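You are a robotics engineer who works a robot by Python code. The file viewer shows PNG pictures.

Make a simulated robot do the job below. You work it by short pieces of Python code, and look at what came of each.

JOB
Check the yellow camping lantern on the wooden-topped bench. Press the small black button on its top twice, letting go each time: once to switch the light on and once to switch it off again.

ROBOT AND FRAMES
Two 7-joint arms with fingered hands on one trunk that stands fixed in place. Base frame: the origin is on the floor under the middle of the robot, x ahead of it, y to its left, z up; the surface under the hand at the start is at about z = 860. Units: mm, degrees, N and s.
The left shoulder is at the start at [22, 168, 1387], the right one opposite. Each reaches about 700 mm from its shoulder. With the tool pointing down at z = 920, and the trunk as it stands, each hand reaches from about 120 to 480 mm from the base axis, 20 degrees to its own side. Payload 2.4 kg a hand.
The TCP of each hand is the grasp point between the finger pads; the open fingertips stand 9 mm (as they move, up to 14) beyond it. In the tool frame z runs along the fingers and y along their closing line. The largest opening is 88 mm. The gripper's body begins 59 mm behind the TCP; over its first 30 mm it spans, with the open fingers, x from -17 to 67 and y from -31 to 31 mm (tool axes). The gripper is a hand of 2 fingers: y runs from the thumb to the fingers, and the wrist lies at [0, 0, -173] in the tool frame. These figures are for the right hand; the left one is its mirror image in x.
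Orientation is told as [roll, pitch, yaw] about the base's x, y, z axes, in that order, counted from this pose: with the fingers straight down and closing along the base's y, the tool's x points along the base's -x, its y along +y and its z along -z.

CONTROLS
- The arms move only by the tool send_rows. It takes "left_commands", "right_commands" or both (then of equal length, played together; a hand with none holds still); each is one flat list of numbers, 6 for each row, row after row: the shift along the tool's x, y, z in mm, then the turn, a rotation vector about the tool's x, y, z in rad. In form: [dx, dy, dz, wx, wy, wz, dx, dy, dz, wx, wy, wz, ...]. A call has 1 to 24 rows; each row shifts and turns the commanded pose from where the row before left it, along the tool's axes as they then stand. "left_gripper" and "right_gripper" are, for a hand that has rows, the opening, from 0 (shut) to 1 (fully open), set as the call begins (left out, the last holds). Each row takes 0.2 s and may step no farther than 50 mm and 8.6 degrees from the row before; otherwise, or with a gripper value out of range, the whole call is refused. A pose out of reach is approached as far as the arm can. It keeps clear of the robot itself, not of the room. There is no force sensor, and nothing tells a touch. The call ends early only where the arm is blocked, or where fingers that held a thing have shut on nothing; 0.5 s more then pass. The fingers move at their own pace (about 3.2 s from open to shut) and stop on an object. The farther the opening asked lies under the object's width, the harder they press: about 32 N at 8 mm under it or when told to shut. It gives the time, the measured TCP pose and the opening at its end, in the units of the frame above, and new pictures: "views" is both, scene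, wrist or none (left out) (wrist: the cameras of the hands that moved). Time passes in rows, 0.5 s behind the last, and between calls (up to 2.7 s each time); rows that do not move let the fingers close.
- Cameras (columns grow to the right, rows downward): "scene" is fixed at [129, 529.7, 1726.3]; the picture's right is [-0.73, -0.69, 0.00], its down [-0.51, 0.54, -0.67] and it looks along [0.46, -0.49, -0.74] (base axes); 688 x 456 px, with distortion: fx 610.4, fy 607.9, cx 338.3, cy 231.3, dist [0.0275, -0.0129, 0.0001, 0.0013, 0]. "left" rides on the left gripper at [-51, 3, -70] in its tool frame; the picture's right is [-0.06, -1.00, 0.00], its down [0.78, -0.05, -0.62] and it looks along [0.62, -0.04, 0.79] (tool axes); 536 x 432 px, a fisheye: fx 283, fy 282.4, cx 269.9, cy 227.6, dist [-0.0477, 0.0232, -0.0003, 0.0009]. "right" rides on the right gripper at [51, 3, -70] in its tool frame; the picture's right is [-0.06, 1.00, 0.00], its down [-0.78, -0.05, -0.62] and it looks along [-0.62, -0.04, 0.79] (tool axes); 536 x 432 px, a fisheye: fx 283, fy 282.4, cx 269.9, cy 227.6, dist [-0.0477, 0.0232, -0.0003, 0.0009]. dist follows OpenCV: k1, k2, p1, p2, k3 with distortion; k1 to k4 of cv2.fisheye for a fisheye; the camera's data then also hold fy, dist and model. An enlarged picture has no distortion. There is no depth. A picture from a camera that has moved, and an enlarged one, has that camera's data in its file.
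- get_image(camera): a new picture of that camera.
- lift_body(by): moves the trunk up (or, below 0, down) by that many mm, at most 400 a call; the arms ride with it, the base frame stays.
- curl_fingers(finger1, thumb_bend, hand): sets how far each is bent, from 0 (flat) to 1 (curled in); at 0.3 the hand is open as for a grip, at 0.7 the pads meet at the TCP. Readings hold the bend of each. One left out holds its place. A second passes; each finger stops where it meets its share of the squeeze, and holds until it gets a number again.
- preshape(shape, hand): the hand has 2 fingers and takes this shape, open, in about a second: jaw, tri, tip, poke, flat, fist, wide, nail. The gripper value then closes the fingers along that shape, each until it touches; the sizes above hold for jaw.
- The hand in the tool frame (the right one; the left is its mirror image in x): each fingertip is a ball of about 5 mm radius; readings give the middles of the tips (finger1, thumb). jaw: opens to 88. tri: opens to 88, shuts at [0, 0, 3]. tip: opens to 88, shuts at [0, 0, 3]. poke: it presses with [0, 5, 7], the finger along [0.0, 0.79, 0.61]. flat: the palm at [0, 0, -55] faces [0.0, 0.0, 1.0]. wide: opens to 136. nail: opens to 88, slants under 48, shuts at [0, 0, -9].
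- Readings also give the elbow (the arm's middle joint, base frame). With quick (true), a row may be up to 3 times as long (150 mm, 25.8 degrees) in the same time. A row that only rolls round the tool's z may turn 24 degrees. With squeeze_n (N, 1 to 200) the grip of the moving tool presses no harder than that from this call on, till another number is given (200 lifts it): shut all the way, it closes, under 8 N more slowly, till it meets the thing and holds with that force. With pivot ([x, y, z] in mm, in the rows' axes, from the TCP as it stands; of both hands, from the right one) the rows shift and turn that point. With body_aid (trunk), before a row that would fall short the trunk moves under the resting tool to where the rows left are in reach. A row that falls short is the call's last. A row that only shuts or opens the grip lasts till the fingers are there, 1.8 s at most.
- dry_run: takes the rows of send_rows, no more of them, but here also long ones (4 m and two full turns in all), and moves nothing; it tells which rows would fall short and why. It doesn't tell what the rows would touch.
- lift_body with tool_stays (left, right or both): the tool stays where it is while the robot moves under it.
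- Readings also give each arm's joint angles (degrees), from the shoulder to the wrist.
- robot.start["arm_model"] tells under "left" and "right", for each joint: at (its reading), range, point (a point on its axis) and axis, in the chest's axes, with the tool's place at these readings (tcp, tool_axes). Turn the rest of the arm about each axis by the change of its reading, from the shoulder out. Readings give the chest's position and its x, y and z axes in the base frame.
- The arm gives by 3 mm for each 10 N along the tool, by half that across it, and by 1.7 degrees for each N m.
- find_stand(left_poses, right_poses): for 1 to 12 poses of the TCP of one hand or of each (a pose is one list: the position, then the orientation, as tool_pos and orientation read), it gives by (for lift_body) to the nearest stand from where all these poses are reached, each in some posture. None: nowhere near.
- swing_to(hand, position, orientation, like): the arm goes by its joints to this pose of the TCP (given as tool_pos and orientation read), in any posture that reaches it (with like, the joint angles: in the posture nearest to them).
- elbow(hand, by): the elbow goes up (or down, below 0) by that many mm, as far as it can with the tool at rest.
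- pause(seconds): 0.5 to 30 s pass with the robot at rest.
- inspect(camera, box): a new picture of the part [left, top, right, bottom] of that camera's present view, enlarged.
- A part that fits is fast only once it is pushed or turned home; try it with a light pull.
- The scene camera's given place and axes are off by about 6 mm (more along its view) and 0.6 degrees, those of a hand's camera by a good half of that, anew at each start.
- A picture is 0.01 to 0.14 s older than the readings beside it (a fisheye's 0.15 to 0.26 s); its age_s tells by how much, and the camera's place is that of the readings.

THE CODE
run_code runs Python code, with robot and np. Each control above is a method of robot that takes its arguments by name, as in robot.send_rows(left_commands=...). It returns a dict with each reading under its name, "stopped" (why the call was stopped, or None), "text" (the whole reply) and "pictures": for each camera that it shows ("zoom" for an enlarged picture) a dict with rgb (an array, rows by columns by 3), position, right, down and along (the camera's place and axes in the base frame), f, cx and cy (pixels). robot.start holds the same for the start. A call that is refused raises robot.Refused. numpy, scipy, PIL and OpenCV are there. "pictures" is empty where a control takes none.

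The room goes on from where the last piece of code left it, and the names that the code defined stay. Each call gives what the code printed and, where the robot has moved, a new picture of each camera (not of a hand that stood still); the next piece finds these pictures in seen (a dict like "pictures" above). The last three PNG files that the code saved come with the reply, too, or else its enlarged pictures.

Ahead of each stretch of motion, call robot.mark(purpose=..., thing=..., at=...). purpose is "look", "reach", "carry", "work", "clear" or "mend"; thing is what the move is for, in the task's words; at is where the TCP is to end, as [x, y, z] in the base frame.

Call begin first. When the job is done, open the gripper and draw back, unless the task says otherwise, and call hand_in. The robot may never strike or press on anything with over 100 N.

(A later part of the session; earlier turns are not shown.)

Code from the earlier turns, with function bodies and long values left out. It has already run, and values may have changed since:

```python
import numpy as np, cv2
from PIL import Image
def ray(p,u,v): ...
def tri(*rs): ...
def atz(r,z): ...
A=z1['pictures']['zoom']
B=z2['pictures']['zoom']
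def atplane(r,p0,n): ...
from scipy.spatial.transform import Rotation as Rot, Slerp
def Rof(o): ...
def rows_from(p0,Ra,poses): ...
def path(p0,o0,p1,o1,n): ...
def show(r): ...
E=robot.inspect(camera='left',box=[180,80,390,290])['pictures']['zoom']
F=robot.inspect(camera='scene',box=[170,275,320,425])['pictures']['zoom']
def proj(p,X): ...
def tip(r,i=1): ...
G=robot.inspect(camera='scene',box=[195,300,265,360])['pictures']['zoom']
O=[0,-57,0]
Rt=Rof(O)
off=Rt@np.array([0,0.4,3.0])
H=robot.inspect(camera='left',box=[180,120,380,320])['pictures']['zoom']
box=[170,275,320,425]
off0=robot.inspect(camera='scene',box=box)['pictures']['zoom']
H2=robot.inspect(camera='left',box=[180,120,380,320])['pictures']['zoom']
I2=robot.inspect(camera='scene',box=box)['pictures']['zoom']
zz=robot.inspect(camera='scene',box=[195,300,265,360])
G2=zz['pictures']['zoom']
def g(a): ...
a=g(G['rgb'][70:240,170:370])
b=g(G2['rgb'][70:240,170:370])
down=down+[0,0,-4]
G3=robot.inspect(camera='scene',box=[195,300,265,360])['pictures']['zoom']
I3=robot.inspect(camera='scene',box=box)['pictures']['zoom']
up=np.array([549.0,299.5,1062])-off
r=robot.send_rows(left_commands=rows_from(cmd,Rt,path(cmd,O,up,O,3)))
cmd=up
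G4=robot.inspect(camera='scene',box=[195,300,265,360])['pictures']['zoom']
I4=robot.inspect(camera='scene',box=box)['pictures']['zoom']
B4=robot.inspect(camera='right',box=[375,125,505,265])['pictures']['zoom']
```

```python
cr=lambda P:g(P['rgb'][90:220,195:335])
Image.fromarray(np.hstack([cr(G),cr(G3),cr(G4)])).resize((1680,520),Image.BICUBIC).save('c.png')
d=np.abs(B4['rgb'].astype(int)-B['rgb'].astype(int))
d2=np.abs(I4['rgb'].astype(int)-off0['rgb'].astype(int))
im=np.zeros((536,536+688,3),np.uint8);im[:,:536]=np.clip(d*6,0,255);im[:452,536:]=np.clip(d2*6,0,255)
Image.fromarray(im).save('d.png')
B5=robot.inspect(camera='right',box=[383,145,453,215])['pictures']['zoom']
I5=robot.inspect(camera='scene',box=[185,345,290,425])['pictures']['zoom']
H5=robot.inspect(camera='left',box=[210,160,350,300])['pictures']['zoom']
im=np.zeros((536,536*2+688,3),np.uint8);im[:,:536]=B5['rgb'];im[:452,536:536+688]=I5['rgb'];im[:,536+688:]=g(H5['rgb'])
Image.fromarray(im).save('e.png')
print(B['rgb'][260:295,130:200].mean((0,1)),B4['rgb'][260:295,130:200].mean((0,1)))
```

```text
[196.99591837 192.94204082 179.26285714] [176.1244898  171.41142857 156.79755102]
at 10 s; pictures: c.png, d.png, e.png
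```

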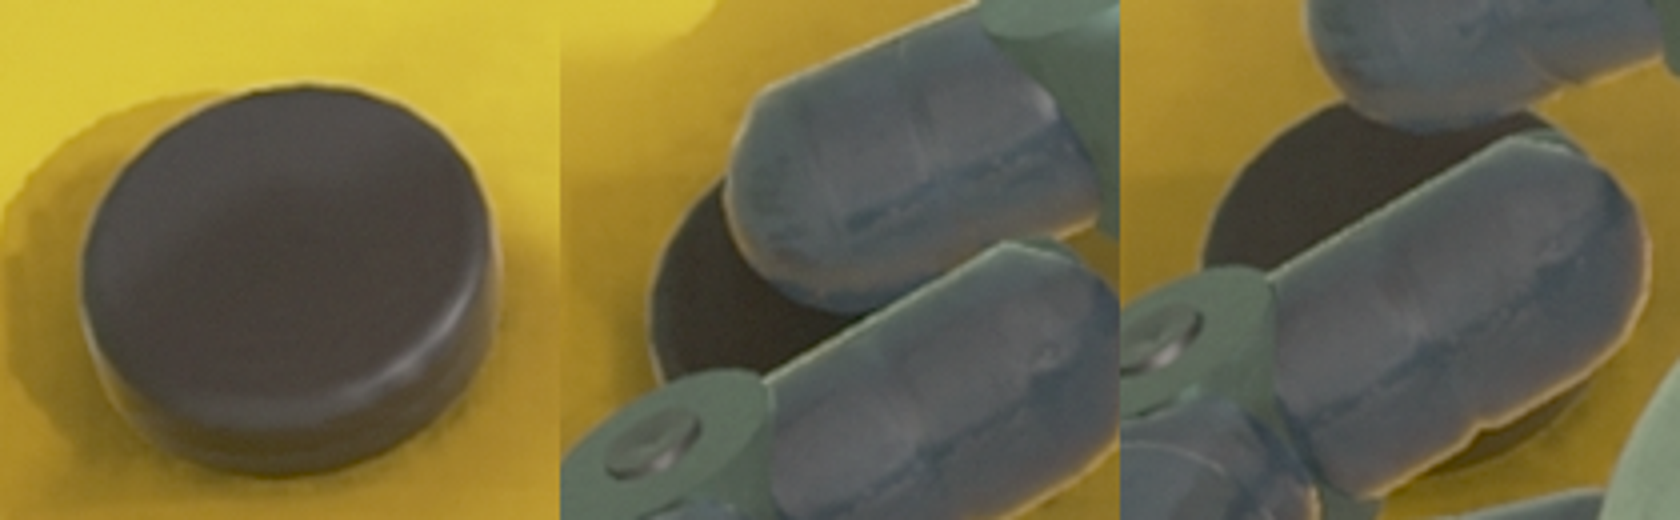

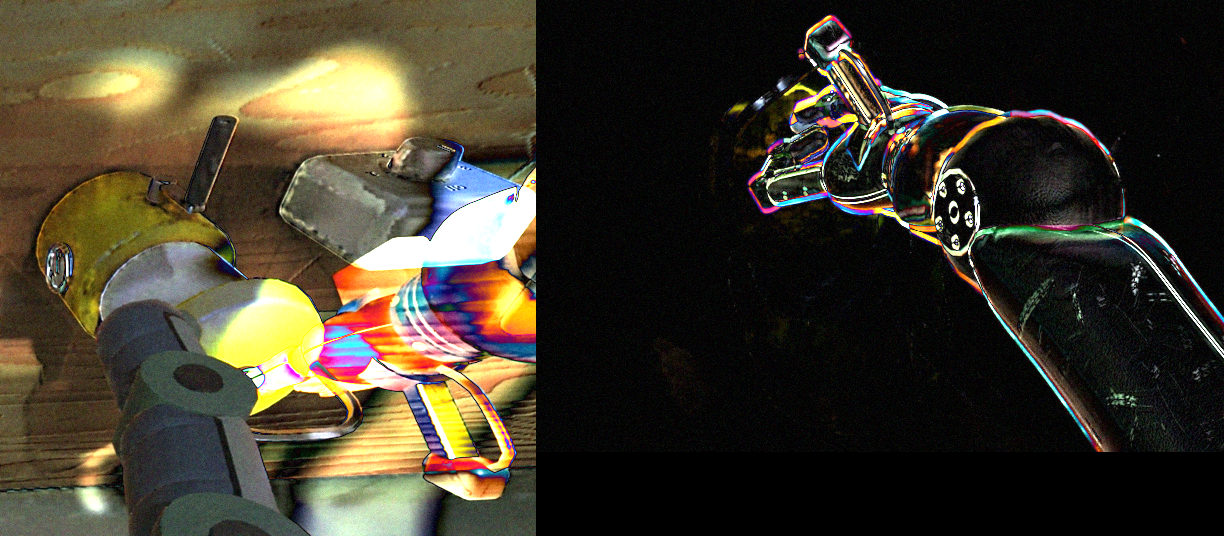

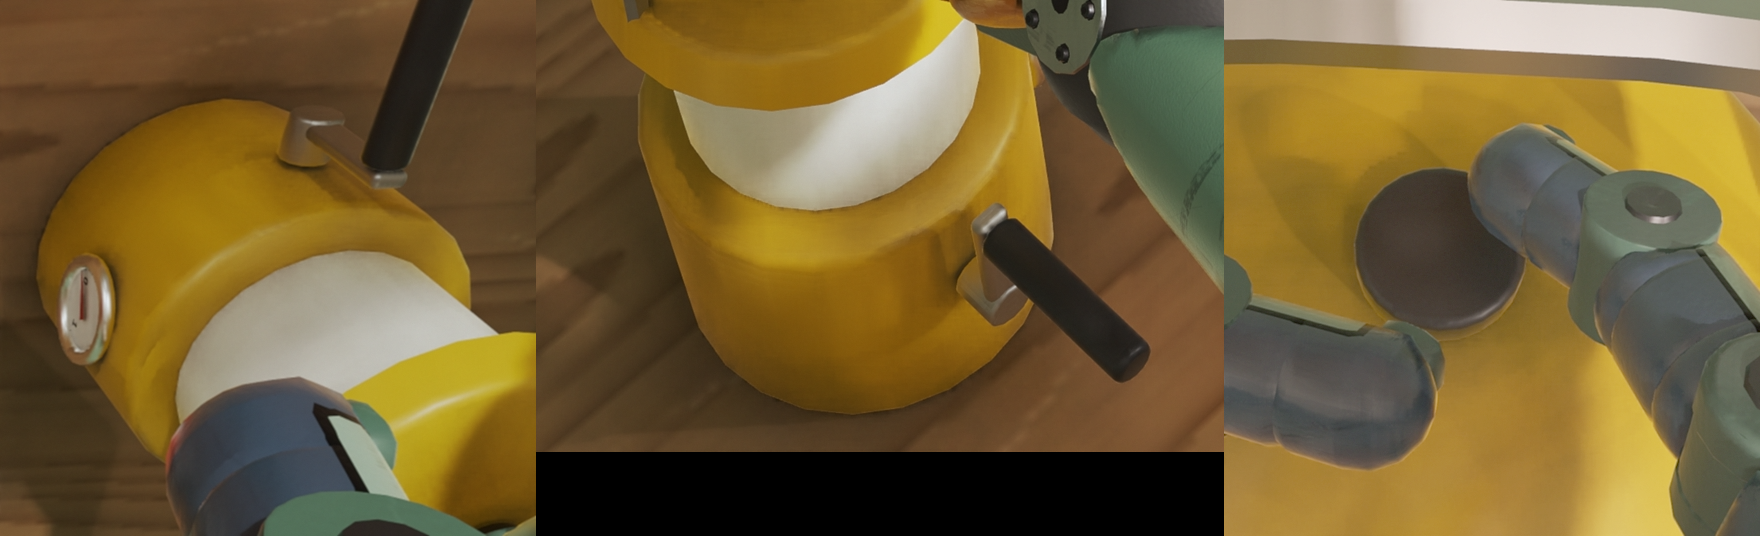

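```python
print(tri(ray(E,245.5,227),ray(H5,216,246)),atz(ray(H5,216,246),1048))
def edge(P,rows):
    a=P['rgb'][...,0].astype(float);out=[]
    for v in rows:
        l=a[v,200:260];th=(l[:8].mean()+35)/2
        i=np.argmax(l<th);out.append(200+i-1+(l[i-1]-th)/(l[i-1]-l[i]))
    return np.array(out)
v0=np.arange(118,172);e0=edge(G,v0)
dpx=(proj(G,[550,310,1040])-proj(G,[550,310,1050]))/10;print(dpx)
def stroke(P,rows):
    e=edge(P,rows);ds=np.arange(0,5,.05)
    err=[np.mean((np.interp(rows-d*dpx[1],v0,e0)+d*dpx[0]-e)**2) for d in ds]
    return ds[np.argmin(err)].round(2),np.sqrt(min(err)).round(2)
print(stroke(G2,np.arange(140,168)),stroke(G3,np.arange(140,168)),stroke(G4,np.arange(124,152)))
R2=Rof([0,-54,0])@Rot.from_euler('z',-9,degrees=True).as_matrix()
t2=np.array([0,-2,3.])
print(R2.round(2), np.array([549.3,300,1043])-R2@t2)
```

```text
(array([ 551.5,  298.2, 1041.8]), [0.8, 0.8]) [ 549.4  299.2 1048. ]
[0.82 3.17]
(np.float64(3.05), np.float64(0.27)) (np.float64(3.05), np.float64(0.33)) (np.float64(0.1), np.float64(0.18))
[[-0.58 -0.09  0.81]
 [-0.16  0.99  0.  ]
 [-0.8  -0.13 -0.59]] [ 546.68904927  301.97537668 1044.51023948]
at 10 s; pictures: none, as the robot has not moved
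```

```python
down=np.array([549.5,299.7,1043.5])-R2@t2
robot.mark(purpose='work',thing='small black button on the lantern: second press, light off',at=down.round(1).tolist())
sl=Slerp([0,1],Rot.from_matrix([Rt,R2]))
a=down+[0,0,15]
P=[((cmd+a)/2,sl(.5).as_matrix()),(a,R2),(down+[0,0,10],R2),(down+[0,0,6],R2),(down+[0,0,2.5],R2),(down,R2)]
r=robot.send_rows(left_commands=rows_from(cmd,Rt,P));cmd=down;show(r);print(tip(r))
G6=robot.inspect(camera='scene',box=[195,300,265,360])['pictures']['zoom']
I6=robot.inspect(camera='scene',box=box)['pictures']['zoom']
H6=robot.inspect(camera='left',box=[210,160,350,300])['pictures']['zoom']
print(stroke(G6,np.arange(140,168)),I6['rgb'][280:305,260:320].mean((0,1)))
```

```text
stopped None
t 12.2
left_tool_pos [546.1, 300.3, 1052.7]
left_orientation [-12.6, -53.9, 15.5]
left_bend [0.8, 0.9]
left_fingertips [[-0.4, 6.3, -22.3], [-0.8, 1.9, 1.7]]
left_joint angles [35.2, 40.5, -42.5, 66.1, -150.8, 26.0, -52.6]
left_elbow [161.9, 330.4, 1220.9]
chest position [4.5, 0.8, 1387.0]
[ 547.77225163  302.3031415  1052.1246752 ]
(np.float64(2.85), np.float64(1.06)) [182.76466667 177.016      158.32333333]
at 12 s; pictures: scene, left, 039_zoom.png, 040_zoom.png, 041_zoom.png
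```

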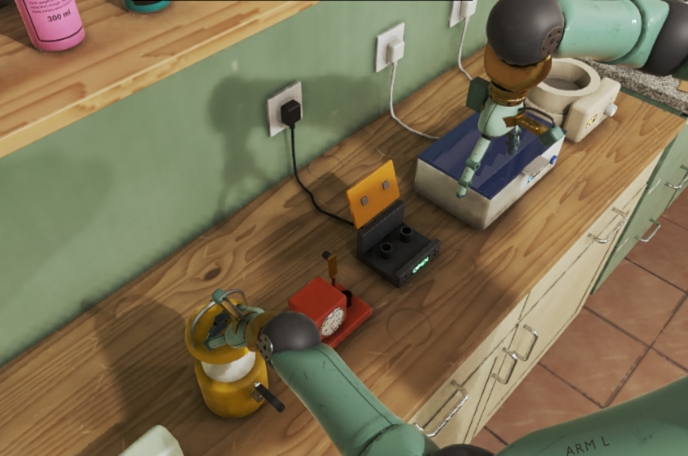

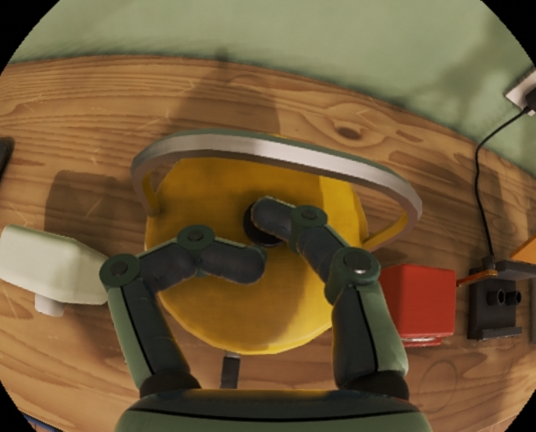

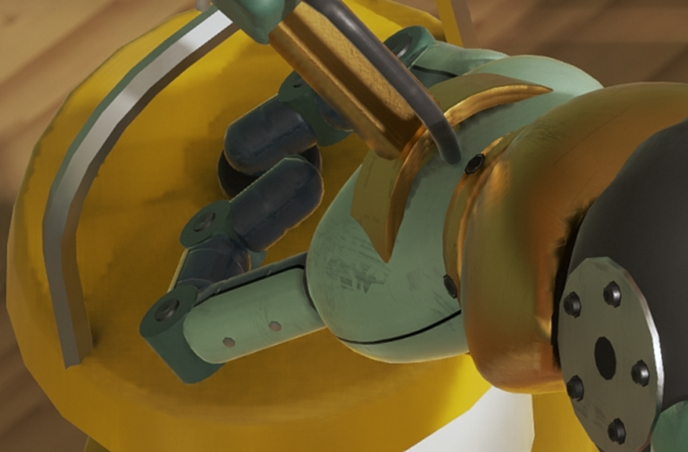

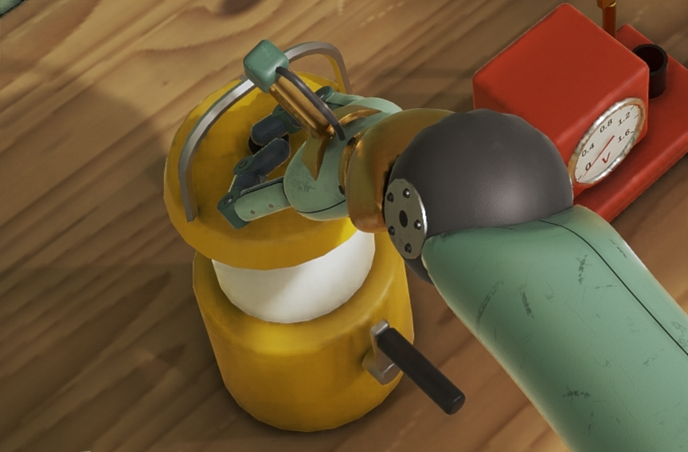

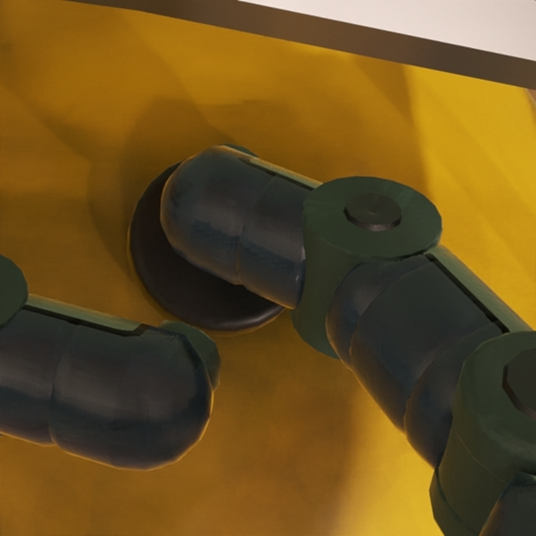

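```python
end=np.array([420,310,1160.]);Re=Rof([0,-50,0])
robot.mark(purpose='clear',thing='yellow camping lantern',at=end.tolist())
sl=Slerp([0,1],Rot.from_matrix([R2,Re]))
a=cmd+[-12,0,23]
P=[(cmd+[0,0,6],R2),(cmd+[0,0,13],R2),(cmd+[-3,0,19],R2),(a,R2)]
for t in (.14,.33,.55,.76,.92,1):
    P.append((a*(1-t)+end*t,sl(t).as_matrix()))
r=robot.send_rows(left_commands=rows_from(cmd,R2,P));cmd=end;show(r)
I7=robot.inspect(camera='scene',box=box)['pictures']['zoom']
b=I7['rgb'][280:305,260:320].mean();print(b,F['rgb'][280:305,260:320].mean())
if r['stopped'] is None and b<200:
    r=robot.preshape(shape='jaw',hand='left');print(r['left_opening'])
A7=robot.inspect(camera='scene',box=[160,270,310,430])['pictures']['zoom']
G7=robot.inspect(camera='scene',box=[195,300,265,360])['pictures']['zoom']
print(stroke(G7,np.arange(124,165)))
Image.fromarray(np.hstack([A['rgb'],A7['rgb']])).save('c.png')
```

```text
stopped None
t 14.6
left_tool_pos [419.4, 307.5, 1160.2]
left_orientation [0.3, -50.1, 0.1]
left_bend [0.8, 0.34]
left_fingertips [[-0.4, 6.3, -22.3], [0.5, 0.2, 2.8]]
left_joint angles [17.5, 76.3, -34.4, 118.0, -149.5, 44.9, -34.9]
left_elbow [69.0, 426.9, 1316.9]
chest position [6.0, 3.3, 1385.5]
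176.09933333333333 177.942
86.5
(np.float64(0.0), np.float64(0.07))
at 15 s; pictures: scene, left, c.png
```

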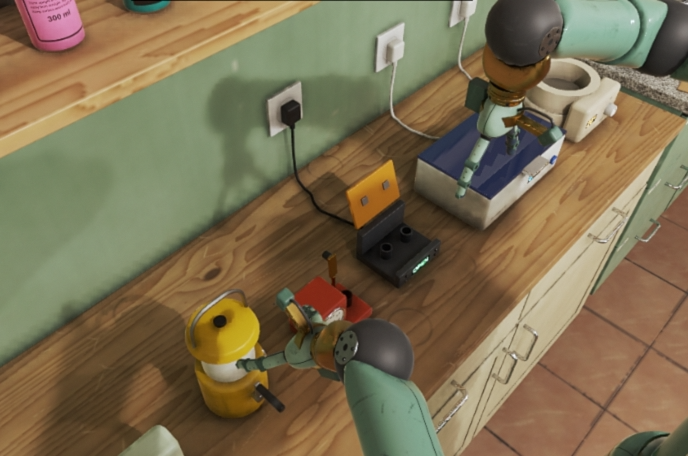

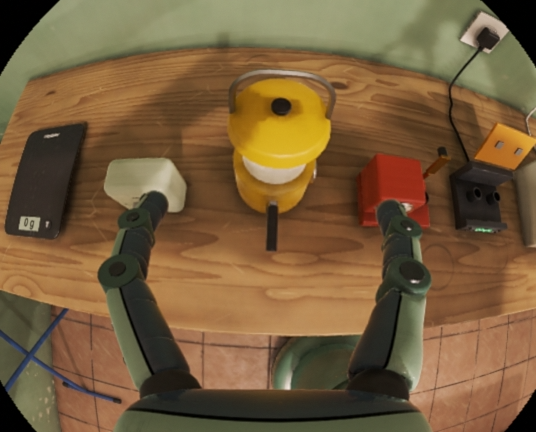

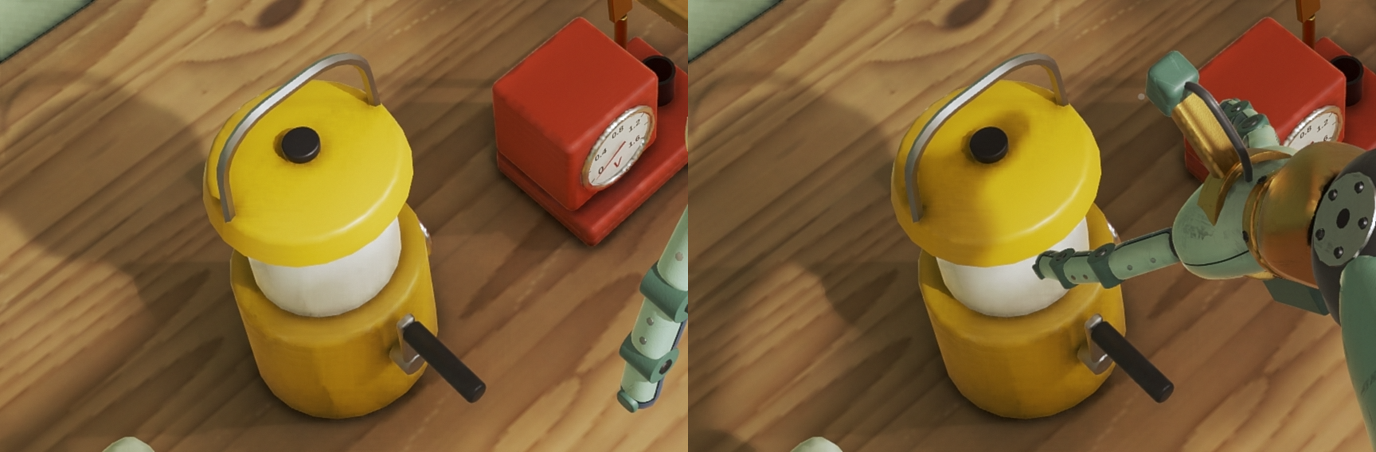

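Request:
hand_in()

```text
Handed in.
```

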